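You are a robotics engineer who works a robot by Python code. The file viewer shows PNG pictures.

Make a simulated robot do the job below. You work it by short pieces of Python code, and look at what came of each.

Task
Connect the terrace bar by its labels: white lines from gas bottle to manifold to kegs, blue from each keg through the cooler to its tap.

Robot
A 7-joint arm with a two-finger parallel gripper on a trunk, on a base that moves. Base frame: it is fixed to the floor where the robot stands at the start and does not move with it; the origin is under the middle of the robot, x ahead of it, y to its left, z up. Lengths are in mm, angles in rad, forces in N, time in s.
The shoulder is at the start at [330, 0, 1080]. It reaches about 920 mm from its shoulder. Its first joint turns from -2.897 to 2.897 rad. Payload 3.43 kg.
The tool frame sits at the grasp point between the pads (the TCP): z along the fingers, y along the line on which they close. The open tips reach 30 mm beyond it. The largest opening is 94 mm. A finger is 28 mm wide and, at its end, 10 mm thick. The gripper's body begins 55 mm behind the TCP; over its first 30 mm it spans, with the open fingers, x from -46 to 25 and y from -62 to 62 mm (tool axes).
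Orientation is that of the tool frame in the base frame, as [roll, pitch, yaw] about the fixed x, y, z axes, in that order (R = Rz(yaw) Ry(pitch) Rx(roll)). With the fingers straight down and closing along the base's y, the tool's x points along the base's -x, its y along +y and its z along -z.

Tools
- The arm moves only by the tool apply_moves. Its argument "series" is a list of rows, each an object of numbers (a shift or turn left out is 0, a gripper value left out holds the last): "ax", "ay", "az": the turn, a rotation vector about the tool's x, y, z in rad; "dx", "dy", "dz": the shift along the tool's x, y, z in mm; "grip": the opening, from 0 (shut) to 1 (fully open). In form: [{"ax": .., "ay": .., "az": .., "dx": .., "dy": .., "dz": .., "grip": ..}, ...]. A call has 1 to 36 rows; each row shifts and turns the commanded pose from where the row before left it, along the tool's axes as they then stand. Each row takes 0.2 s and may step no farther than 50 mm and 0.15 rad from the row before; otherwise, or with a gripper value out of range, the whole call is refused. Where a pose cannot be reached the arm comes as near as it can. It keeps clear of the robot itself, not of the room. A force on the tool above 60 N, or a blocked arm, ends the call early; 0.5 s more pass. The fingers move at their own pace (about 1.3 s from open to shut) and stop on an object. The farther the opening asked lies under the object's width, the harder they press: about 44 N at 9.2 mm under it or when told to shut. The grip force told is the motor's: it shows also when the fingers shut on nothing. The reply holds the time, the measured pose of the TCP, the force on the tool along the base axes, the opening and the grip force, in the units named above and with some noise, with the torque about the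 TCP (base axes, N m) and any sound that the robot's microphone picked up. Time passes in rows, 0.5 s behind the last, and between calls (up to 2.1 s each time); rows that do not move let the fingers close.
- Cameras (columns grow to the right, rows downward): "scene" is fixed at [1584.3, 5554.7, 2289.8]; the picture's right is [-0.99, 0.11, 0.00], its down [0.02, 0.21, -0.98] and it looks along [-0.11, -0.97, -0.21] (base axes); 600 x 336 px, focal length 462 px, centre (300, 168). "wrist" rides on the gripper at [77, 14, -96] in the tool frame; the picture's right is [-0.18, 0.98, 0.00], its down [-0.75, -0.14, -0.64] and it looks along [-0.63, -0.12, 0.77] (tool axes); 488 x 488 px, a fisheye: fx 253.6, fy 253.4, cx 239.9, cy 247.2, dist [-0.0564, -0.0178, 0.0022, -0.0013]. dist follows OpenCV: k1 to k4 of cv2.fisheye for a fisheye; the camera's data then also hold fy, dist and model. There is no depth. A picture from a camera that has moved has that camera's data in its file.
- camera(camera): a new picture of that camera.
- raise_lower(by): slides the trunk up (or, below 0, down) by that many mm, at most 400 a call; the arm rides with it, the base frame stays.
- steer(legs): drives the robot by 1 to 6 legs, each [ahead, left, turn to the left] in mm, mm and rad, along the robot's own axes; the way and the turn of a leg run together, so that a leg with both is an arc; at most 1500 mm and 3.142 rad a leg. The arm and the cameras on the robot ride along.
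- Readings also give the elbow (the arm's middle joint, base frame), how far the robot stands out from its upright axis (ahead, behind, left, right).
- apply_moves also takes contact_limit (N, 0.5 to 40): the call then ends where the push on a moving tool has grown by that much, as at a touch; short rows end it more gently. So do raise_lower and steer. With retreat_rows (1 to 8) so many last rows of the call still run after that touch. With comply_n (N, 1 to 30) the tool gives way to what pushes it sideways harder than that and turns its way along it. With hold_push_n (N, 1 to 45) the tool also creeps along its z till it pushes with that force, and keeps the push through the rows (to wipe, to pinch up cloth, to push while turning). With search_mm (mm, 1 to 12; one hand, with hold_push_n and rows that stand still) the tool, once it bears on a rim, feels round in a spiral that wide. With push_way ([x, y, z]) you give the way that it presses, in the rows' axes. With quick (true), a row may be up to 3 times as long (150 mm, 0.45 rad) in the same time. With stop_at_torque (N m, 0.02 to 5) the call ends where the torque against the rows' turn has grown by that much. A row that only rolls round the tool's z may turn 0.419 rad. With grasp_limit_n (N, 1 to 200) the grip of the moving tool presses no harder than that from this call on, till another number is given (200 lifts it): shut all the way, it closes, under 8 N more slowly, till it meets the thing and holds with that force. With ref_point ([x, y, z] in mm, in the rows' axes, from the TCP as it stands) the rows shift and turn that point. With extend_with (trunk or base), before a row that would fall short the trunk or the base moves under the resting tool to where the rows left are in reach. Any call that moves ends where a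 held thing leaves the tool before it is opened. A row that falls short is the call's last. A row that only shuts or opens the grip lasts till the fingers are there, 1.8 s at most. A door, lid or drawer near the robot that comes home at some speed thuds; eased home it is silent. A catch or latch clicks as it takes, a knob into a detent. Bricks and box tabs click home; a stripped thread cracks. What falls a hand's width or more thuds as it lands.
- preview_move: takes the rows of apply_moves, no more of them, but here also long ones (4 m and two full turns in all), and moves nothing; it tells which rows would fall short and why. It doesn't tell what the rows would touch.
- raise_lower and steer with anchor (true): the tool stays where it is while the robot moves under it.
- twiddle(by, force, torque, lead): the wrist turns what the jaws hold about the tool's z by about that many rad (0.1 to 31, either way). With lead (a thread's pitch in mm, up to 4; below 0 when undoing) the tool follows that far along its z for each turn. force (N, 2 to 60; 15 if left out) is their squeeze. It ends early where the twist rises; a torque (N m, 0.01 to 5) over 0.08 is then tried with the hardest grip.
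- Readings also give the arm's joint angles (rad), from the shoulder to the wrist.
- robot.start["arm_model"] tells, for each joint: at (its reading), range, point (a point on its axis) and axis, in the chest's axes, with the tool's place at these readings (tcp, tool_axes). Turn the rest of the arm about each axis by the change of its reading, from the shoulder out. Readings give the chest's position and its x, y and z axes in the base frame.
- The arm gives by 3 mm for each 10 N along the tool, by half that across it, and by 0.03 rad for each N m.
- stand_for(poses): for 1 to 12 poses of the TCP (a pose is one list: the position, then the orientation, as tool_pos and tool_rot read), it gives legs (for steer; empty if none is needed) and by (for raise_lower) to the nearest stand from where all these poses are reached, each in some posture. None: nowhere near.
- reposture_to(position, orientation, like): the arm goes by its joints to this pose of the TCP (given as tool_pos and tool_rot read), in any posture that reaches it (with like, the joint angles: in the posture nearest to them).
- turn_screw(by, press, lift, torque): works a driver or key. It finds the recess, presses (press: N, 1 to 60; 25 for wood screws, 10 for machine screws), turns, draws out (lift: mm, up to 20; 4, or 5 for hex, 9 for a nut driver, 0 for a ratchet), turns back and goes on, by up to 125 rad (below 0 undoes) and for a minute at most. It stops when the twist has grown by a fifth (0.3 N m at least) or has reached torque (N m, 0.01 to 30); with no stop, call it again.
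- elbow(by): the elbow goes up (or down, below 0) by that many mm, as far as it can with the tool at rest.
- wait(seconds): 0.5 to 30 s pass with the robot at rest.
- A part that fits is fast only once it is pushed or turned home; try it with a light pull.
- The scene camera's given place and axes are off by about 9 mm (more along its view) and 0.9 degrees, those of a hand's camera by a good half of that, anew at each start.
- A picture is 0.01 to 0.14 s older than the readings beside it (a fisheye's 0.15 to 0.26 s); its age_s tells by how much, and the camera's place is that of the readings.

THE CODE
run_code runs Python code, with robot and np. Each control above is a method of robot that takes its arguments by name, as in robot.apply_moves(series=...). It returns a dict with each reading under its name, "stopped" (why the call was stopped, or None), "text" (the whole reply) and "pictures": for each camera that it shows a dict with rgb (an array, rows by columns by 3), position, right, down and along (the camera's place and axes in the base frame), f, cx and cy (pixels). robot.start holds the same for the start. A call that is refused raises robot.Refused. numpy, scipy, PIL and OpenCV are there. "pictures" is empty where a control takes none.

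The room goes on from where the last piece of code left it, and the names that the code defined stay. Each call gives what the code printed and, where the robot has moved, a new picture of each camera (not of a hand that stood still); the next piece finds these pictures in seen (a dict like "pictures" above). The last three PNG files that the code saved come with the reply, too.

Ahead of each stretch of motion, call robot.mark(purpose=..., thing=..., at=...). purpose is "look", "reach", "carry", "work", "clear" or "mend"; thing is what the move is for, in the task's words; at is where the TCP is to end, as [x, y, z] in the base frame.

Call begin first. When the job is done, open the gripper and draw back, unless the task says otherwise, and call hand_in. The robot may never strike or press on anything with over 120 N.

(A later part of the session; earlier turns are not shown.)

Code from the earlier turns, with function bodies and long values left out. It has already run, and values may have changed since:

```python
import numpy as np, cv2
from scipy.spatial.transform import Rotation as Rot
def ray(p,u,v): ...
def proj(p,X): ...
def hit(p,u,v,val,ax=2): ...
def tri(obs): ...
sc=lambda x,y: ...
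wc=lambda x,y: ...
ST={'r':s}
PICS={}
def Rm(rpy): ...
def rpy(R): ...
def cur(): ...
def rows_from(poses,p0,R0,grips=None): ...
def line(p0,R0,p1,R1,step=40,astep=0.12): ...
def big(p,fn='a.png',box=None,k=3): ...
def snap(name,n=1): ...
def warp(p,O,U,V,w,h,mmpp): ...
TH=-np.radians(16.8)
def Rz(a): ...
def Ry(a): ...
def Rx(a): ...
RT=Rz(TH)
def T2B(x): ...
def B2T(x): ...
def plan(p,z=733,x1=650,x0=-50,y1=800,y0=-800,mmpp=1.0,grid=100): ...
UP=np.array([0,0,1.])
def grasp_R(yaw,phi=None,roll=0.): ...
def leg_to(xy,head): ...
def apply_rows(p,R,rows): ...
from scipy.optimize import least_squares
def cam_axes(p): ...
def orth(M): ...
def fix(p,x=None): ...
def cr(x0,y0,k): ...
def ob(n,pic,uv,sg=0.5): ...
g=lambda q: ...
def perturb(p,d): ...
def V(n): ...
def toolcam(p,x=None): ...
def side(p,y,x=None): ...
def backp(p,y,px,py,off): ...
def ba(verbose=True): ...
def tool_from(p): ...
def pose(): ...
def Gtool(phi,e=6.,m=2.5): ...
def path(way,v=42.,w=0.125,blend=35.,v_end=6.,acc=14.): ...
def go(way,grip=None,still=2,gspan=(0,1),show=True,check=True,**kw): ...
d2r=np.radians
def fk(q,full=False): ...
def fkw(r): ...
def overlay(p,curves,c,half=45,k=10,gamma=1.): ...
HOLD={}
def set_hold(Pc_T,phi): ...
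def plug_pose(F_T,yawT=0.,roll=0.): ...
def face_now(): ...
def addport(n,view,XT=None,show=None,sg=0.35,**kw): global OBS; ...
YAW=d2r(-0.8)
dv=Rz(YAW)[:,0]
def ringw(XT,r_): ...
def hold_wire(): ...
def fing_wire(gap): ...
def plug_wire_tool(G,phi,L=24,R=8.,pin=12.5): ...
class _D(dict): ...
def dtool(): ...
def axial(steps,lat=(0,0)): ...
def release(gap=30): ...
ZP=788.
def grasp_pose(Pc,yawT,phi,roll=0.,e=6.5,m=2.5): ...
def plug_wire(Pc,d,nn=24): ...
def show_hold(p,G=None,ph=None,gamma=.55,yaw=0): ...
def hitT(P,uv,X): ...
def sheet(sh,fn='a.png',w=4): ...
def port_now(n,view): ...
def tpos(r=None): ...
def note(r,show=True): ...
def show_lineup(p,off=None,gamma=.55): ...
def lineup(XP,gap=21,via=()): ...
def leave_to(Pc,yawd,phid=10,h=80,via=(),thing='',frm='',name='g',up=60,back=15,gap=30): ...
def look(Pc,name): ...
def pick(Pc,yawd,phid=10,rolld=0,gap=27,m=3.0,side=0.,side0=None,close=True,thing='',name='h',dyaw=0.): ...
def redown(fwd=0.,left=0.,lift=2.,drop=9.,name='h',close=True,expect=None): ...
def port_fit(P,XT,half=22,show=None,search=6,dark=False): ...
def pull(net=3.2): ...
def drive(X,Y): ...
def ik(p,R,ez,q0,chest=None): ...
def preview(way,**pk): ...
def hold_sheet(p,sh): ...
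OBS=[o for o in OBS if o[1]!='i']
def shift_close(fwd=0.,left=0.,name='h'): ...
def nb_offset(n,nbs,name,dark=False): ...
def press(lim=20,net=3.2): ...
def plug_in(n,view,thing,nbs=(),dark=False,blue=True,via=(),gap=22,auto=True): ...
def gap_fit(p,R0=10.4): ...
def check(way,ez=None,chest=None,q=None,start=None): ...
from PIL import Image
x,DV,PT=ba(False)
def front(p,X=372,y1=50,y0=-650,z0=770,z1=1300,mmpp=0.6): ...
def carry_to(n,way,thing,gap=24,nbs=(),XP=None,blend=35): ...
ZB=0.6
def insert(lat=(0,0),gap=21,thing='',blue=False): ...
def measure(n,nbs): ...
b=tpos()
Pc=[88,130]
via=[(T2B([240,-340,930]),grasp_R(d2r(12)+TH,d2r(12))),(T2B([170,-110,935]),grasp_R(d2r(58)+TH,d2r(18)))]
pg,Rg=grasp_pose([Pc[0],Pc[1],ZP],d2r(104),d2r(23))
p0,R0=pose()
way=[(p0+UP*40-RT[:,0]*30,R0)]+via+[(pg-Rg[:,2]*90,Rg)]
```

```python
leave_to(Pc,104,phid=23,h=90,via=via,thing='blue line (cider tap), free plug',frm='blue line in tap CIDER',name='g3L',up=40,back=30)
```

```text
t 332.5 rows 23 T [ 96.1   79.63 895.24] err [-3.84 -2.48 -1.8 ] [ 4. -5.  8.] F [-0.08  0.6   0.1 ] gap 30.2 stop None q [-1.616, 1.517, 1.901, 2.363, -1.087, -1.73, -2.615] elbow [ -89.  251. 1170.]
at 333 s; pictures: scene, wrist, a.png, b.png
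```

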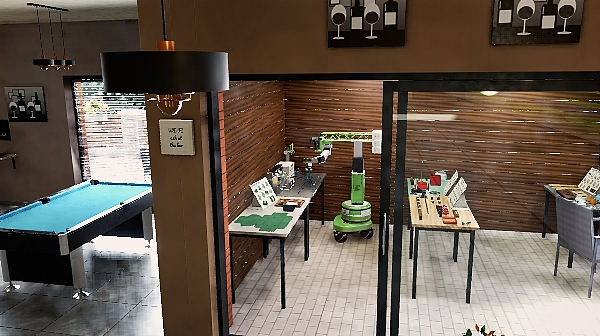

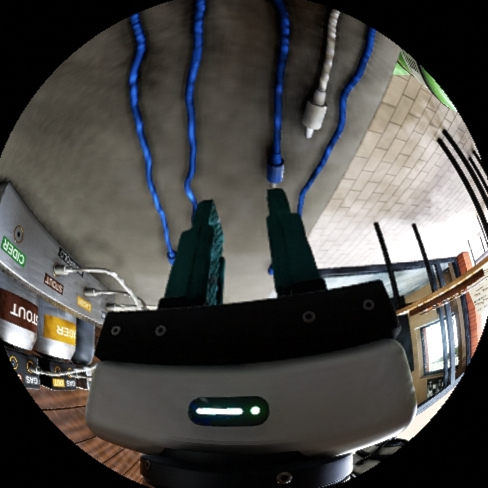

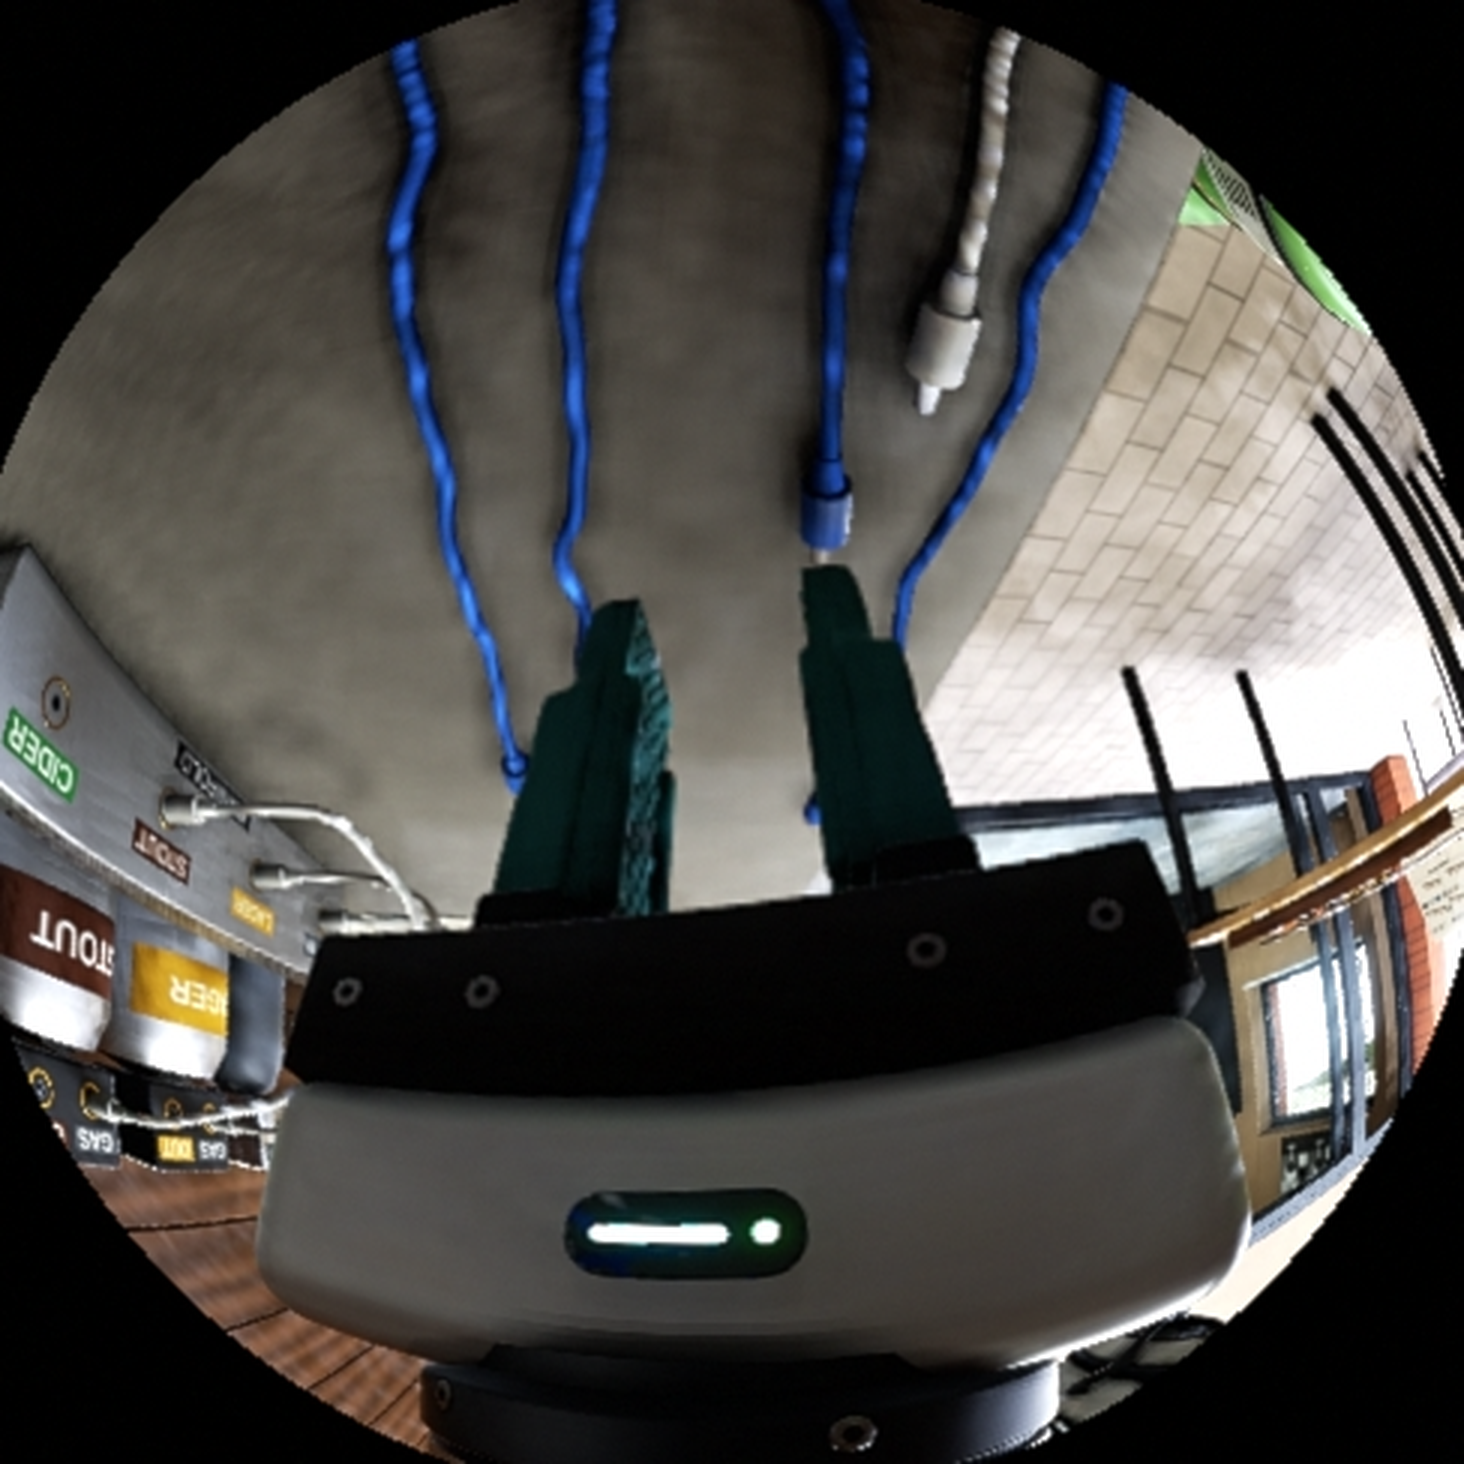

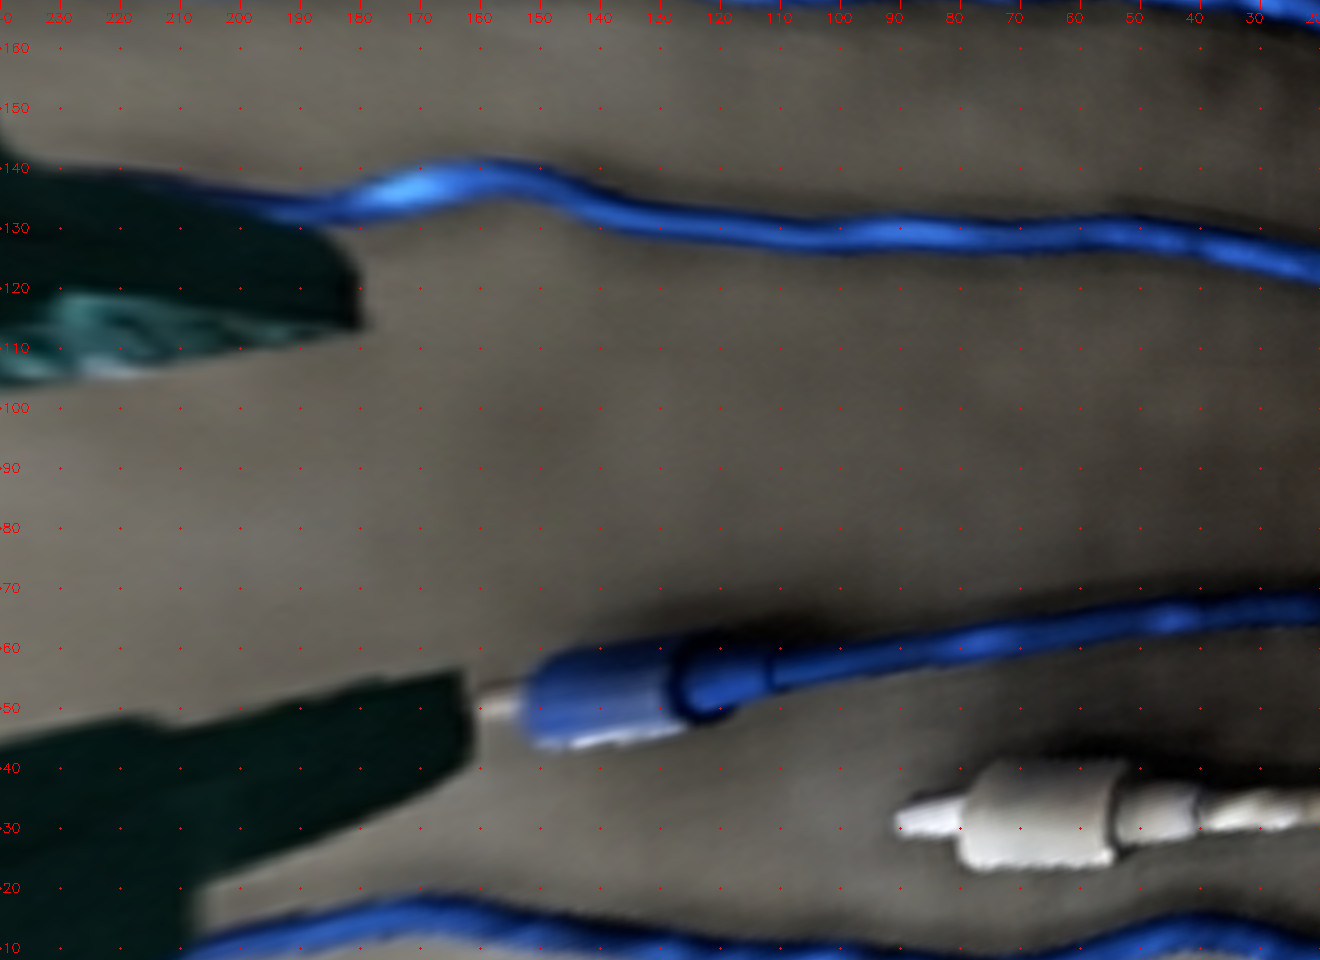

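```python
pick([53.4,131.5],97.5,phid=23,gap=30,m=3.6,close=False,thing='blue line (cider tap), free plug',name='h3L'); print(ST['r']['joint angles'])
G23=Gtool(d2r(23),6.5,3.2)
Image.fromarray(np.hstack([cv2.resize(show_hold(PICS[k],G23,d2r(24.5),gamma=.45),(600,600)) for k in ('h3L_open','h9L_open')])).save('a.png')
```

```text
>> ['stopped in row 15']
touch True off plan [-1.02  2.55  0.47] F [ 0.2  -0.67  0.8 ]
[-1.777, 1.485, 2.15, 2.311, -0.815, -1.51, -2.416]
at 338 s; pictures: scene, wrist, a.png
```

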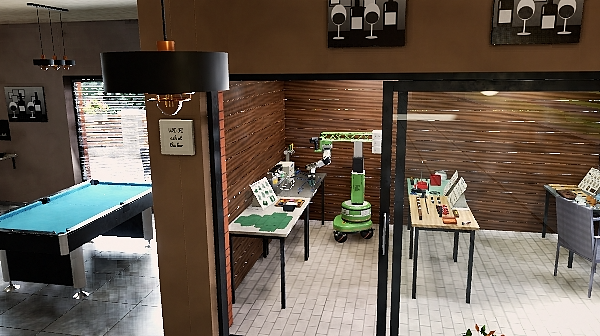

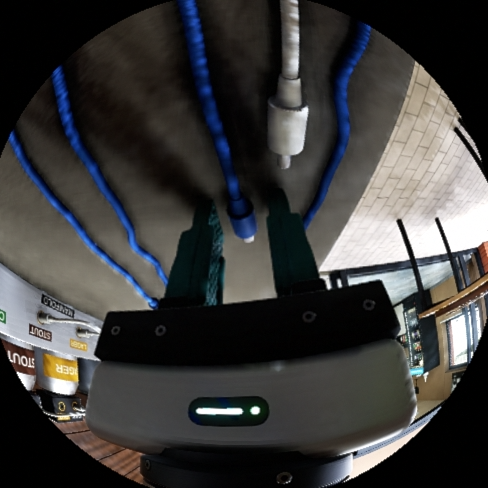

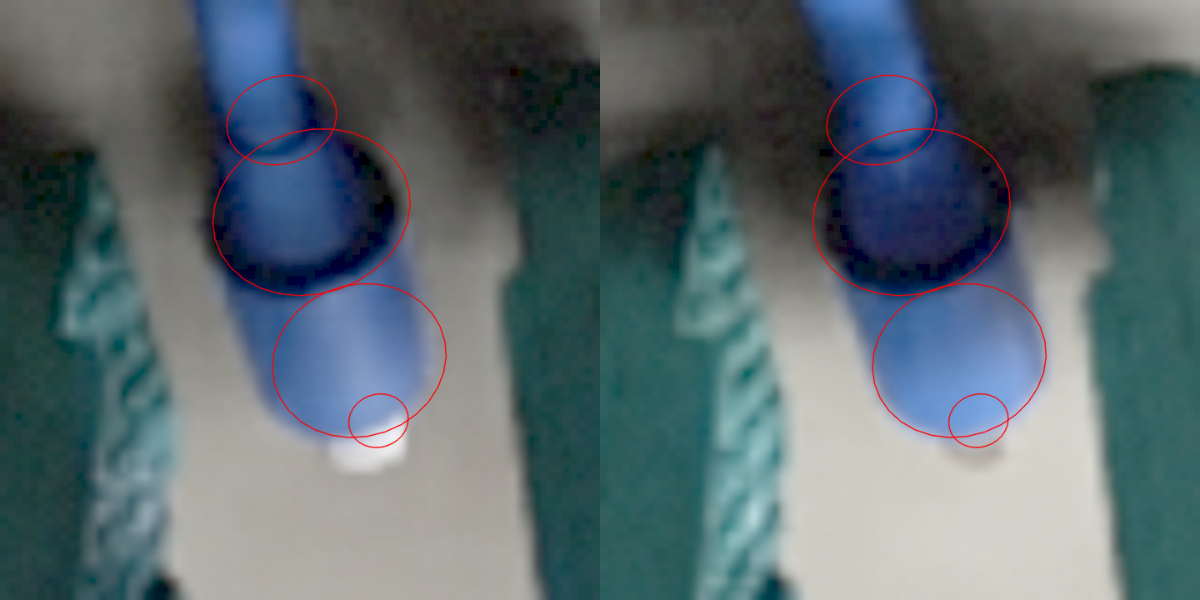

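```python
shift_close(name='h3L')
HOLD.update(G=G23,phi=d2r(24.5),light=True)
Image.fromarray(np.hstack([cv2.resize(show_hold(PICS[k],G23,d2r(24.5),gamma=.45),(600,600)) for k in ('h3L','h9L')])).save('a.png')
```

```text
t 339.1 T [ 55.47 117.97 812.4 ] F [0.99 0.19 1.  ] gap 14.1 43.4 []
at 339 s; pictures: scene, wrist, a.png
```

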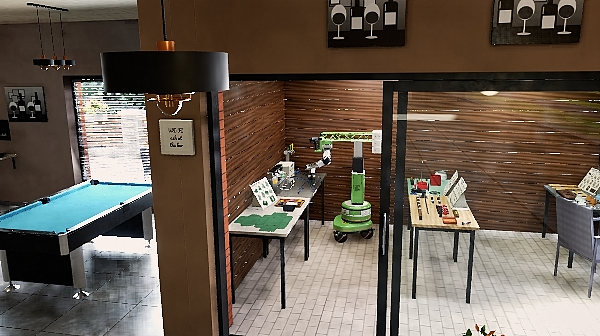

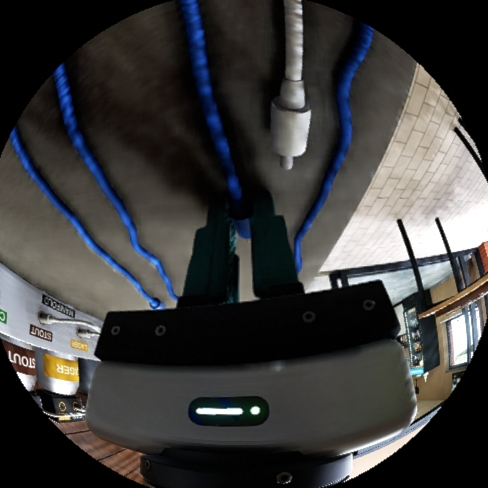

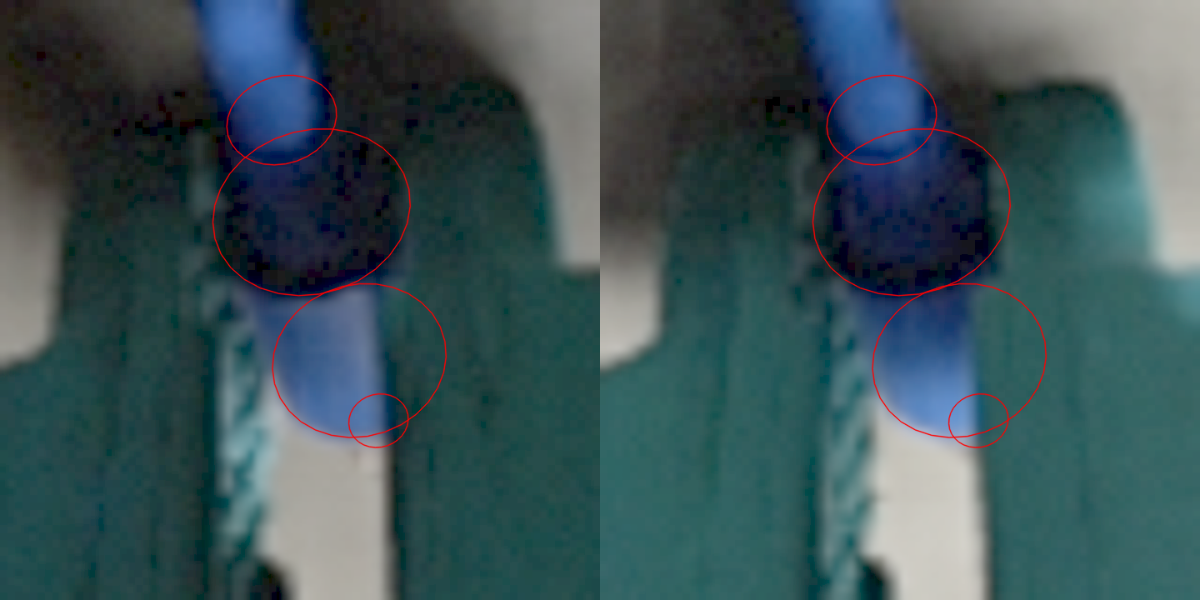

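```python
XP=B2T(PT['cbCID']); p0,R0=pose()
way=[(p0+UP*60+RT[:,0]*10,R0),plug_pose([175,-10,890],d2r(58)),plug_pose([275,-230,870],d2r(14)),plug_pose(XP-dv*30+np.array([0,-50,4]),YAW)]
check(way+[plug_pose(XP,YAW)])
robot.mark(purpose='carry',thing='blue line to cooler CIDER (to taps)',at=list(plug_pose(XP,YAW)[0]))
r=go(way,still=4,blend=45)
p=snap('c_cbCID'); sh=[]
addport('cbCID','c_cbCID',show=sh); print(XP)
hold_sheet(p,sh); big(p,'b.png')
```

```text
margins [1.04 0.69 0.48 0.07 1.89 0.21 0.63] err 0.0 end q [-0.65  1.45  1.85  1.93 -0.92 -1.27 -1.43] elbow x max 222.0 end [ 205.   66. 1146.]
t 343.6 rows 22 T [ 311.81 -297.94  860.67] err [-2.15 -3.14  1.75] [-4.  1. -4.] F [0.8  0.45 0.2 ] gap 14.1 stop None q [-0.52, 1.407, 1.813, 1.974, -0.888, -1.391, -1.553] elbow [ 227.   22. 1136.]
cbCID c_cbCID [ 371.52 -244.81  830.27] r 10.4 score 0.964
[ 371.52 -245.61  829.45]
at 344 s; pictures: scene, wrist, a.png, b.png
```

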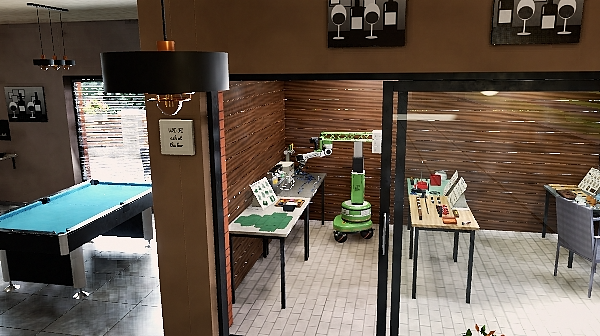

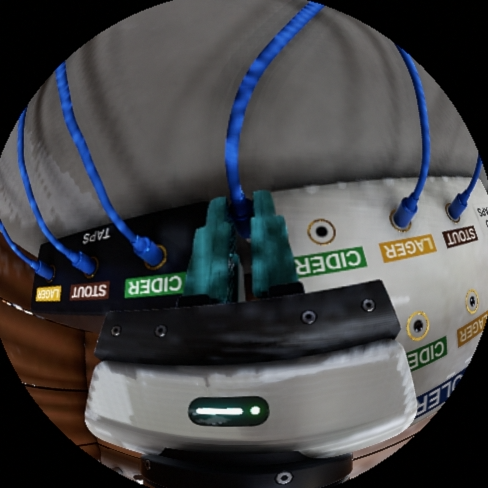

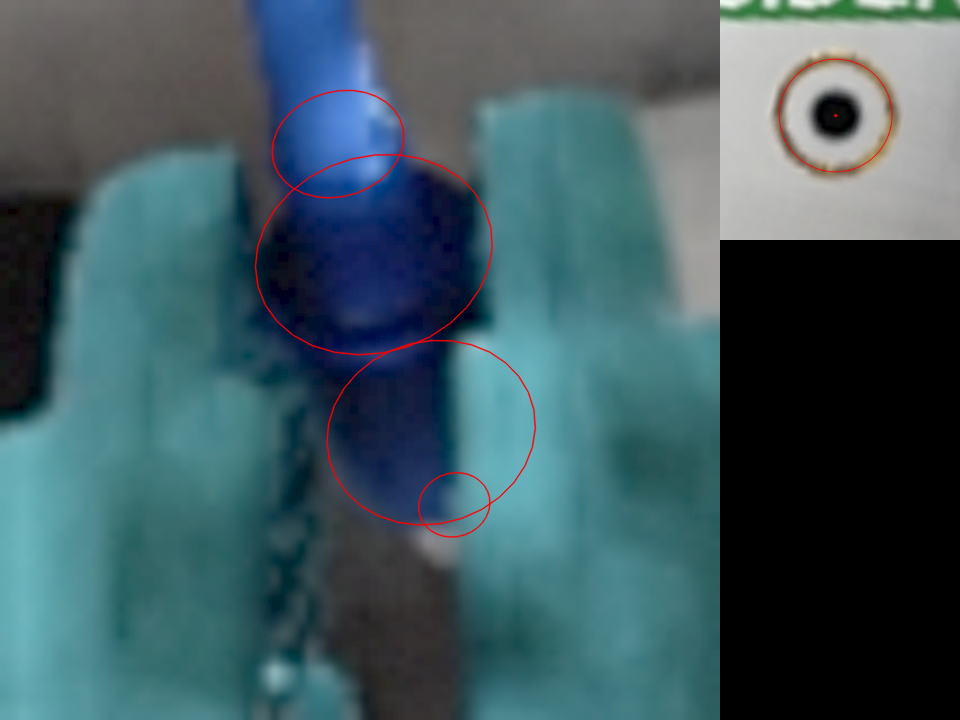

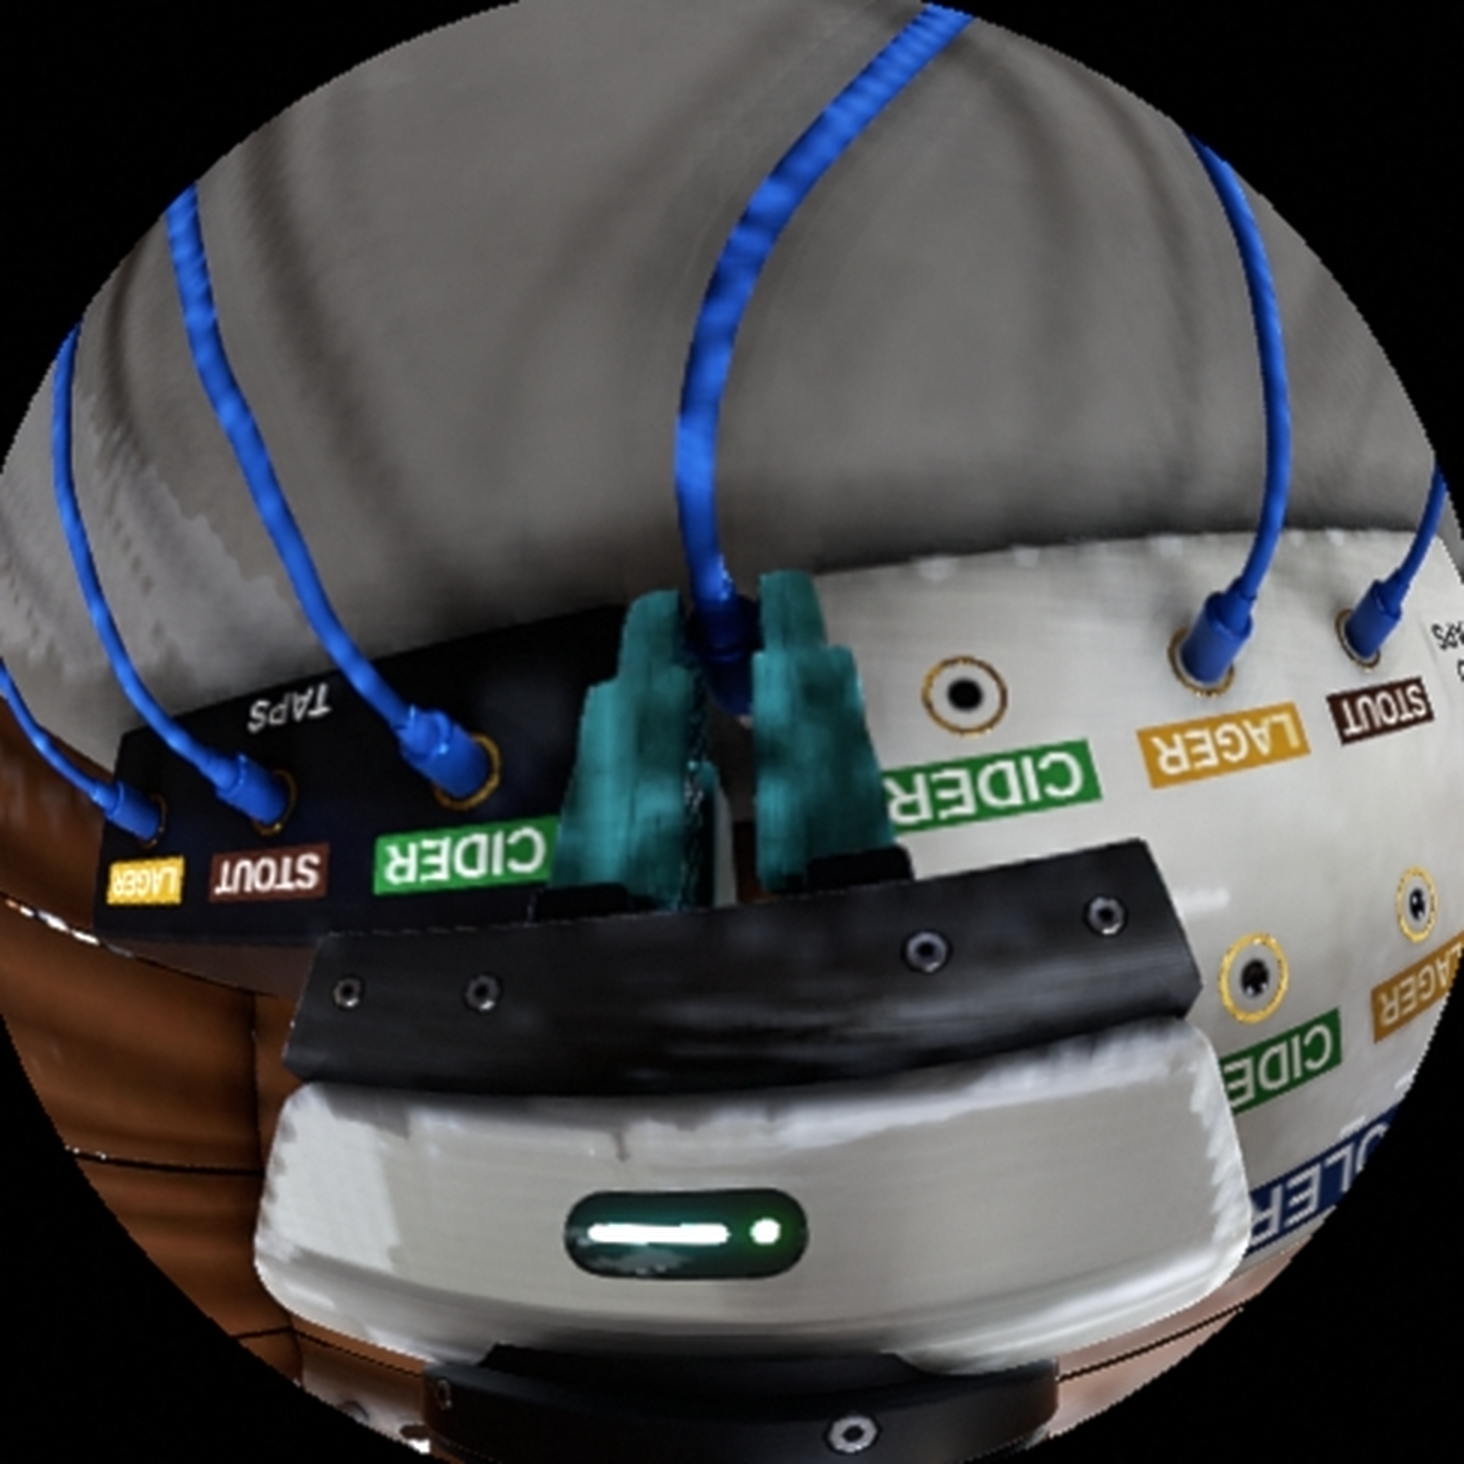

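```python
OBS=[o for o in OBS if o[1]!='i_tCID']
sh=[]; addport('ctLAG','c_cbCID',show=sh); print(B2T(PT['ctLAG']))
Xc=addport('ctCID','c_cbCID',XT=np.array([372.3,-180,920.]),show=sh); OBS=[o for o in OBS if o[0]!='ctCID']
Image.fromarray(np.hstack(sh)).save('b.png')
x,DV,PT=ba(False)
XP=port_now('cbCID','c_cbCID'); print(XP,B2T(PT['cbCID']))
off=lineup(XP,gap=22); nb=nb_offset('cbCID',['ctLAG'],'i_cbCID')
```

```text
ctLAG c_cbCID [ 373.54 -104.52  919.78] r 10.3 score 0.683
[ 373.54 -105.36  919.89]
ctCID c_cbCID [ 372.3  -179.53  919.45] r 10.35 score 0.819
cost 77.8 x [-0.0101, -0.0092, 0.0067, -0.4242, -1.3986, -6.62] zp [789.4   13.5   29.07] fing [ 1.2  0.5  0.5 -1.   0.9 -0.5  1.2  0.3 -1.5  0.6 -1.6 -1. ]
[ 371.99 -244.71  829.9 ] [ 371.57 -245.48  829.58]
t 345.3 rows 8 T [ 322.7  -242.26  856.85] err [0.27 1.75 0.86] [-3. -1. -3.] F [ 0.28 -0.23 -0.9 ] gap 14.1 stop None q [-0.668, 1.443, 1.852, 2.007, -0.897, -1.306, -1.47] elbow [ 200.   70. 1140.]
offset left,up [-1.  -0.5]
ctLAG i_cbCID [ 373.37 -103.49  916.58] r 8.0 score 0.157
by neighbours: left -0.57 up -4.37 farther -0.74
at 345 s; pictures: scene, wrist, b.png, a.png
```

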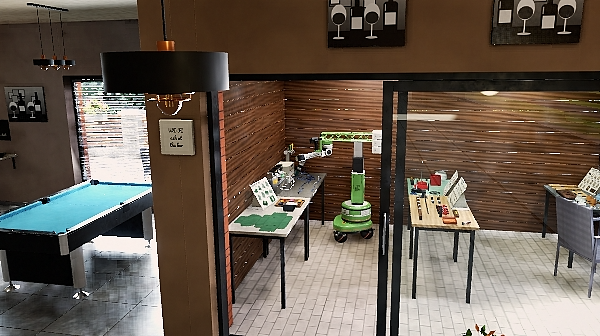

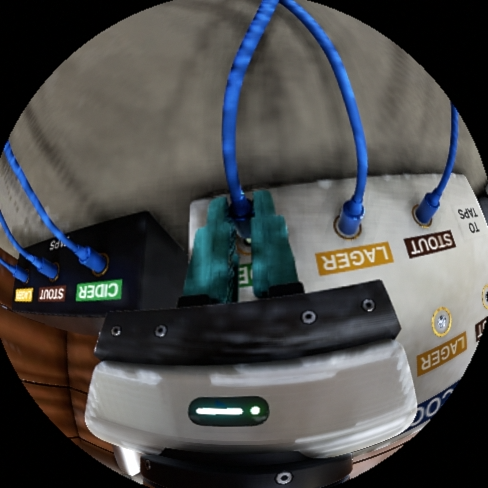

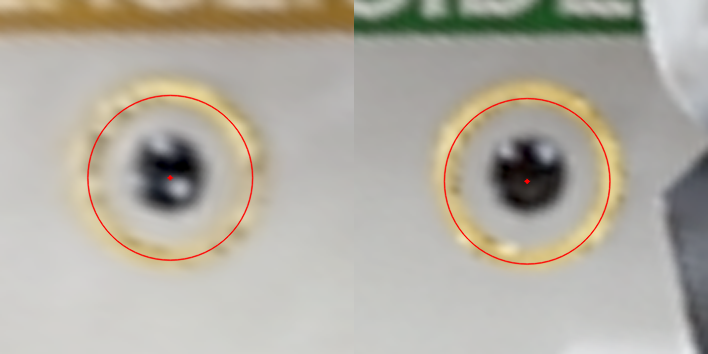

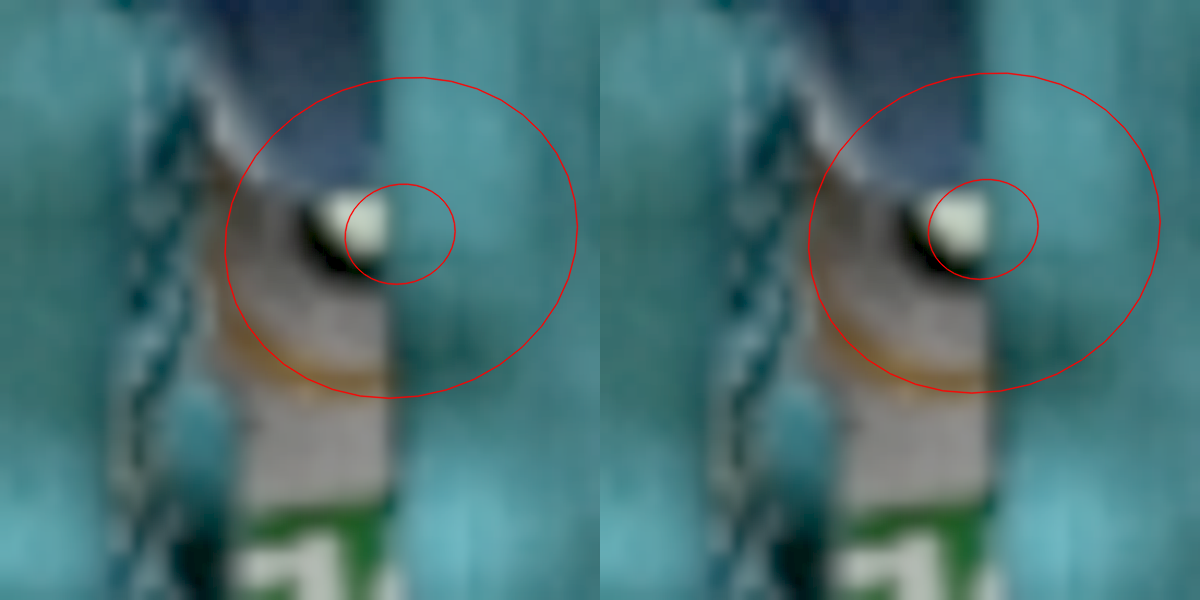

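```python
OBS=[o for o in OBS if not(o[1]=='i_cbCID')]
PX={'ctCID':T2B([372.4,-180.3,919.9]),'cidOUT':T2B([454.8,98.2,1003.2])}
def portT(n): return B2T(PT[n] if n in PT else PX[n])
from scipy.signal import fftconvolve
def ringfit(P,XT,half=20,mm=0.2,show=None):
    n_=int(2*half/mm); left=np.array([-dv[1],dv[0],0])
    im=warp(P,T2B(XT+left*half+UP*half),-(RT@left),-UP,n_,n_,mm).astype(float)
    g=np.clip((im[...,0]-im[...,2])/(im.sum(2)+90),0,0.3)
    yy,xx=np.mgrid[-70:71,-70:71]*mm; rr=np.hypot(xx,yy); k=np.exp(-((rr-11.0)/0.8)**2); k2=np.exp(-((rr-8.3)/0.8)**2)+np.exp(-((rr-13.4)/0.5)**2)
    s=fftconvolve(g,k/k.sum()-k2/k2.sum(),'same'); c=n_//2; w=int(6/mm); sub=s[c-w:c+w,c-w:c+w]; i,j=np.unravel_index(sub.argmax(),sub.shape); i+=c-w; j+=c-w
    X=XT+left*(half-j*mm)+UP*(half-i*mm)
    if show is not None:
        v=(255*(im/255)**.6).astype(np.uint8).copy(); cv2.circle(v,(int(j),int(i)),int(11/mm),(255,0,0),1); show.append(v)
    return X,sub.max()
def pnp(name,n,nbs,ref=None):
    "where port n is in the tool frame, from the rings of known ports in one picture"
    P=fix(PICS[name]); sh=[]; uv=[]; Xs=[]
    for k in nbs:
        X,sc=ringfit(P,portT(k),show=sh); print(' ',k,(X-portT(k)).round(1),round(sc,3)); uv.append(proj(P,T2B(X))); Xs.append(T2B(portT(k)))
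    uv=np.array(uv).reshape(-1,2); Xs=np.array(Xs); c=T2B(portT(n))
    def res(v): return np.r_[((proj(P,c+RT@v[:3]+Rot.from_rotvec(v[3:]).apply(Xs-c))-uv)/0.4).ravel(),v[:3]/2.0,v[3:]/0.003]
    o=least_squares(res,np.zeros(6),x_scale=[1,1,1,.003,.003,.003]); sd=np.sqrt(np.diag(np.linalg.inv(o.jac.T@o.jac)))
    p_,R_=tool_from(PICS[name]); e=R_.T@(c+RT@o.x[:3]-p_)-HOLD['G']; u=np.array([-np.sin(HOLD['phi']),0,-np.cos(HOLD['phi'])])
    out=np.array([e@dtool(),e[1],e@u+ZB]); print('shift',o.x[:3].round(1),'sd',sd[:3].round(1),'res',(o.fun[:2*len(nbs)]*.4).round(1),'=> gap,left,up',out.round(2))
    Image.fromarray(np.hstack(sh)).save('c.png'); return out
pnp('i_cbCID','cbCID',['tSTO','tCID','cbLAG','cbSTO','ctLAG'])
pnp('c_cbCID','cbCID',['tSTO','tCID','cbCID','cbLAG','cbSTO','ctLAG','ctCID'])
```

```text
tSTO [0.  1.6 1. ] 0.044
  tCID [-0.  -0.2  1.2] 0.078
  cbLAG [0.  1.  0.4] 0.058
  cbSTO [0.  1.4 0.6] 0.055
  ctLAG [0.  0.8 1. ] 0.102
shift [-0.5  0.5  1. ] sd [0.3 0.3 0.2] res [-0.5  0.1  0.4 -0.3 -0.2  0.3 -0.2 -0.   0.3 -0.1] => gap,left,up [20.77 -1.76 -0.28]
  tSTO [0.  1.2 1. ] 0.059
  tCID [0.  0.  0.8] 0.1
  cbCID [0.  0.8 0.6] 0.087
  cbLAG [0.  1.2 0.2] 0.059
  cbSTO [0.  1.4 0.6] 0.031
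  ctLAG [0.  0.6 0.6] 0.061
  ctCID [0.  0.6 0.2] 0.111
shift [-0.2  0.6  0.7] sd [0.3 0.2 0.2] res [-0.4 -0.1  0.5 -0.2 -0.2 -0.1 -0.2  0.3 -0.3 -0.2  0.2 -0.2  0.3  0.4] => gap,left,up [30.99 54.22 -4.18]
at 345 s; pictures: c.png
```

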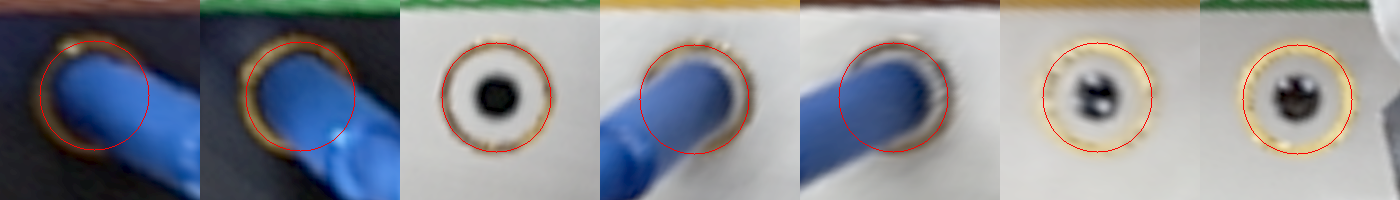

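```python
def press(lim=20,net=3.2):
    r=note(robot.apply_moves(series=axial([1.6]*(21 if lim>25 else 12)),contact_limit=lim)); print('advance',(tpos()-HOLD['a']).round(1))
    if 'snap' not in r['text'] and not HOLD.get('snap'): print('NO SNAP'); Image.fromarray(show_hold(snap('k'))).save('b.png'); return False
    if not r['stopped']: print('still pressing'); return False
    return pull(net)
print(insert((-1.1,-0.3),gap=21,thing='blue line into cooler CIDER (to taps)',blue=True))
```

```text
t 347.4 T [ 337.04 -245.15  855.3 ] F [-2.41 -3.44 -2.  ] gap 14.1 44.1 []
advance 13.7
t 351.1 T [ 346.21 -244.37  854.8 ] F [-3.22  1.33  0.1 ] gap 14.1 44.5 ['heard: snap', 'stopped in row 16']
advance [22.8 -0.8 -0.6]
t 353.3 T [ 345.96 -244.23  854.6 ] F [0.18 0.79 0.8 ] gap 14.1 43.6 ['stopped in row 9:']
pull 7.2 moved -0.3
True
at 353 s; pictures: scene, wrist, b.png
```

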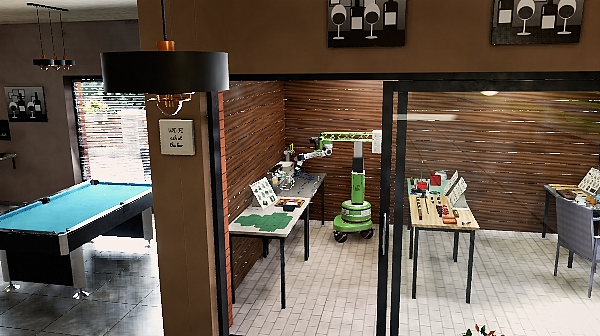

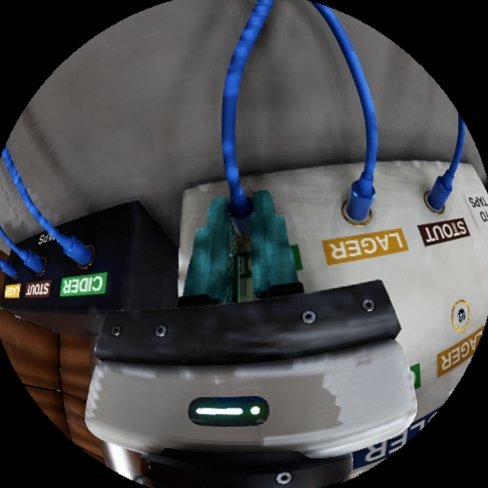

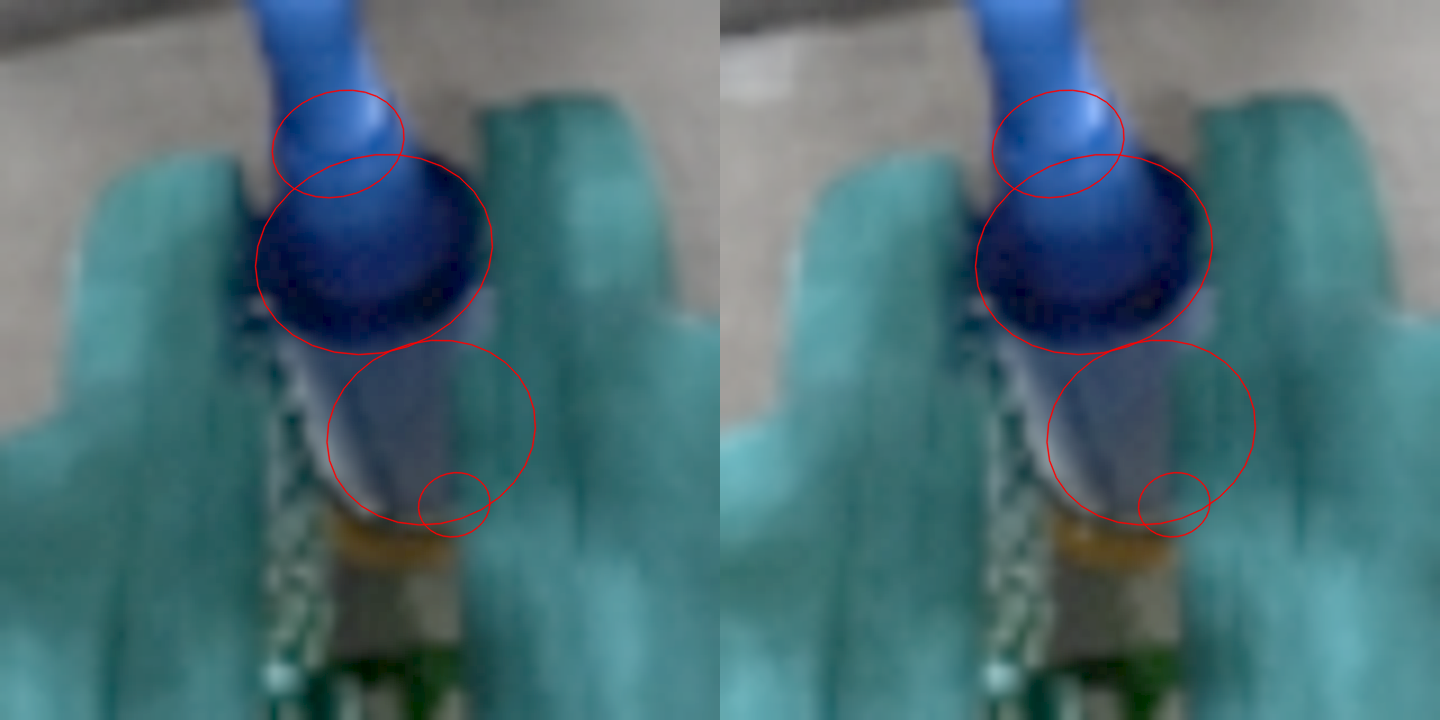

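```python
p0,R0=pose(); d=RT@(portT('tCID')-portT('cbCID')); pg=p0+d-RT[:,0]*1.0
robot.mark(purpose='clear',thing='blue line in cooler CIDER',at=list(p0+UP*32-RT[:,0]*6)); release(30)
robot.mark(purpose='mend',thing='blue line in tap CIDER',at=list(pg))
go([(p0+UP*34-RT[:,0]*6,R0),(pg+UP*34-RT[:,0]*5,R0),(pg+UP*17-RT[:,0]*2,R0)],still=4,blend=14,v=30)
p=snap('re_tCID'); o=pnp('re_tCID','tCID',['tLAG','tSTO','cbCID','cbLAG']); big(p,'b.png'); Image.fromarray(show_hold(p)).save('a.png')
```

```text
t 356.6 rows 12 T [ 345.43 -383.3   872.05] err [ 2.67  0.82 -1.19] [8. 5. 1.] F [-1.39  0.1   0.7 ] gap 30.1 stop None q [-0.281, 1.414, 1.728, 1.7, -1.011, -1.4, -1.489] elbow [ 247.  -60. 1135.]
  tLAG [0.  0.6 1.2] 0.054
  tSTO [0.  0.4 0.6] 0.081
  cbCID [-0.  -0.2  0.8] 0.04
  cbLAG [-0.  -0.6  1. ] 0.024
shift [0.4 0.2 0.6] sd [0.3 0.3 0.2] res [ 0.  -0.3 -0.   0.3  0.   0.  -0.  -0.1] => gap,left,up [ -0.19  -1.3  -15.08]
at 357 s; pictures: scene, wrist, c.png, b.png, a.png
```

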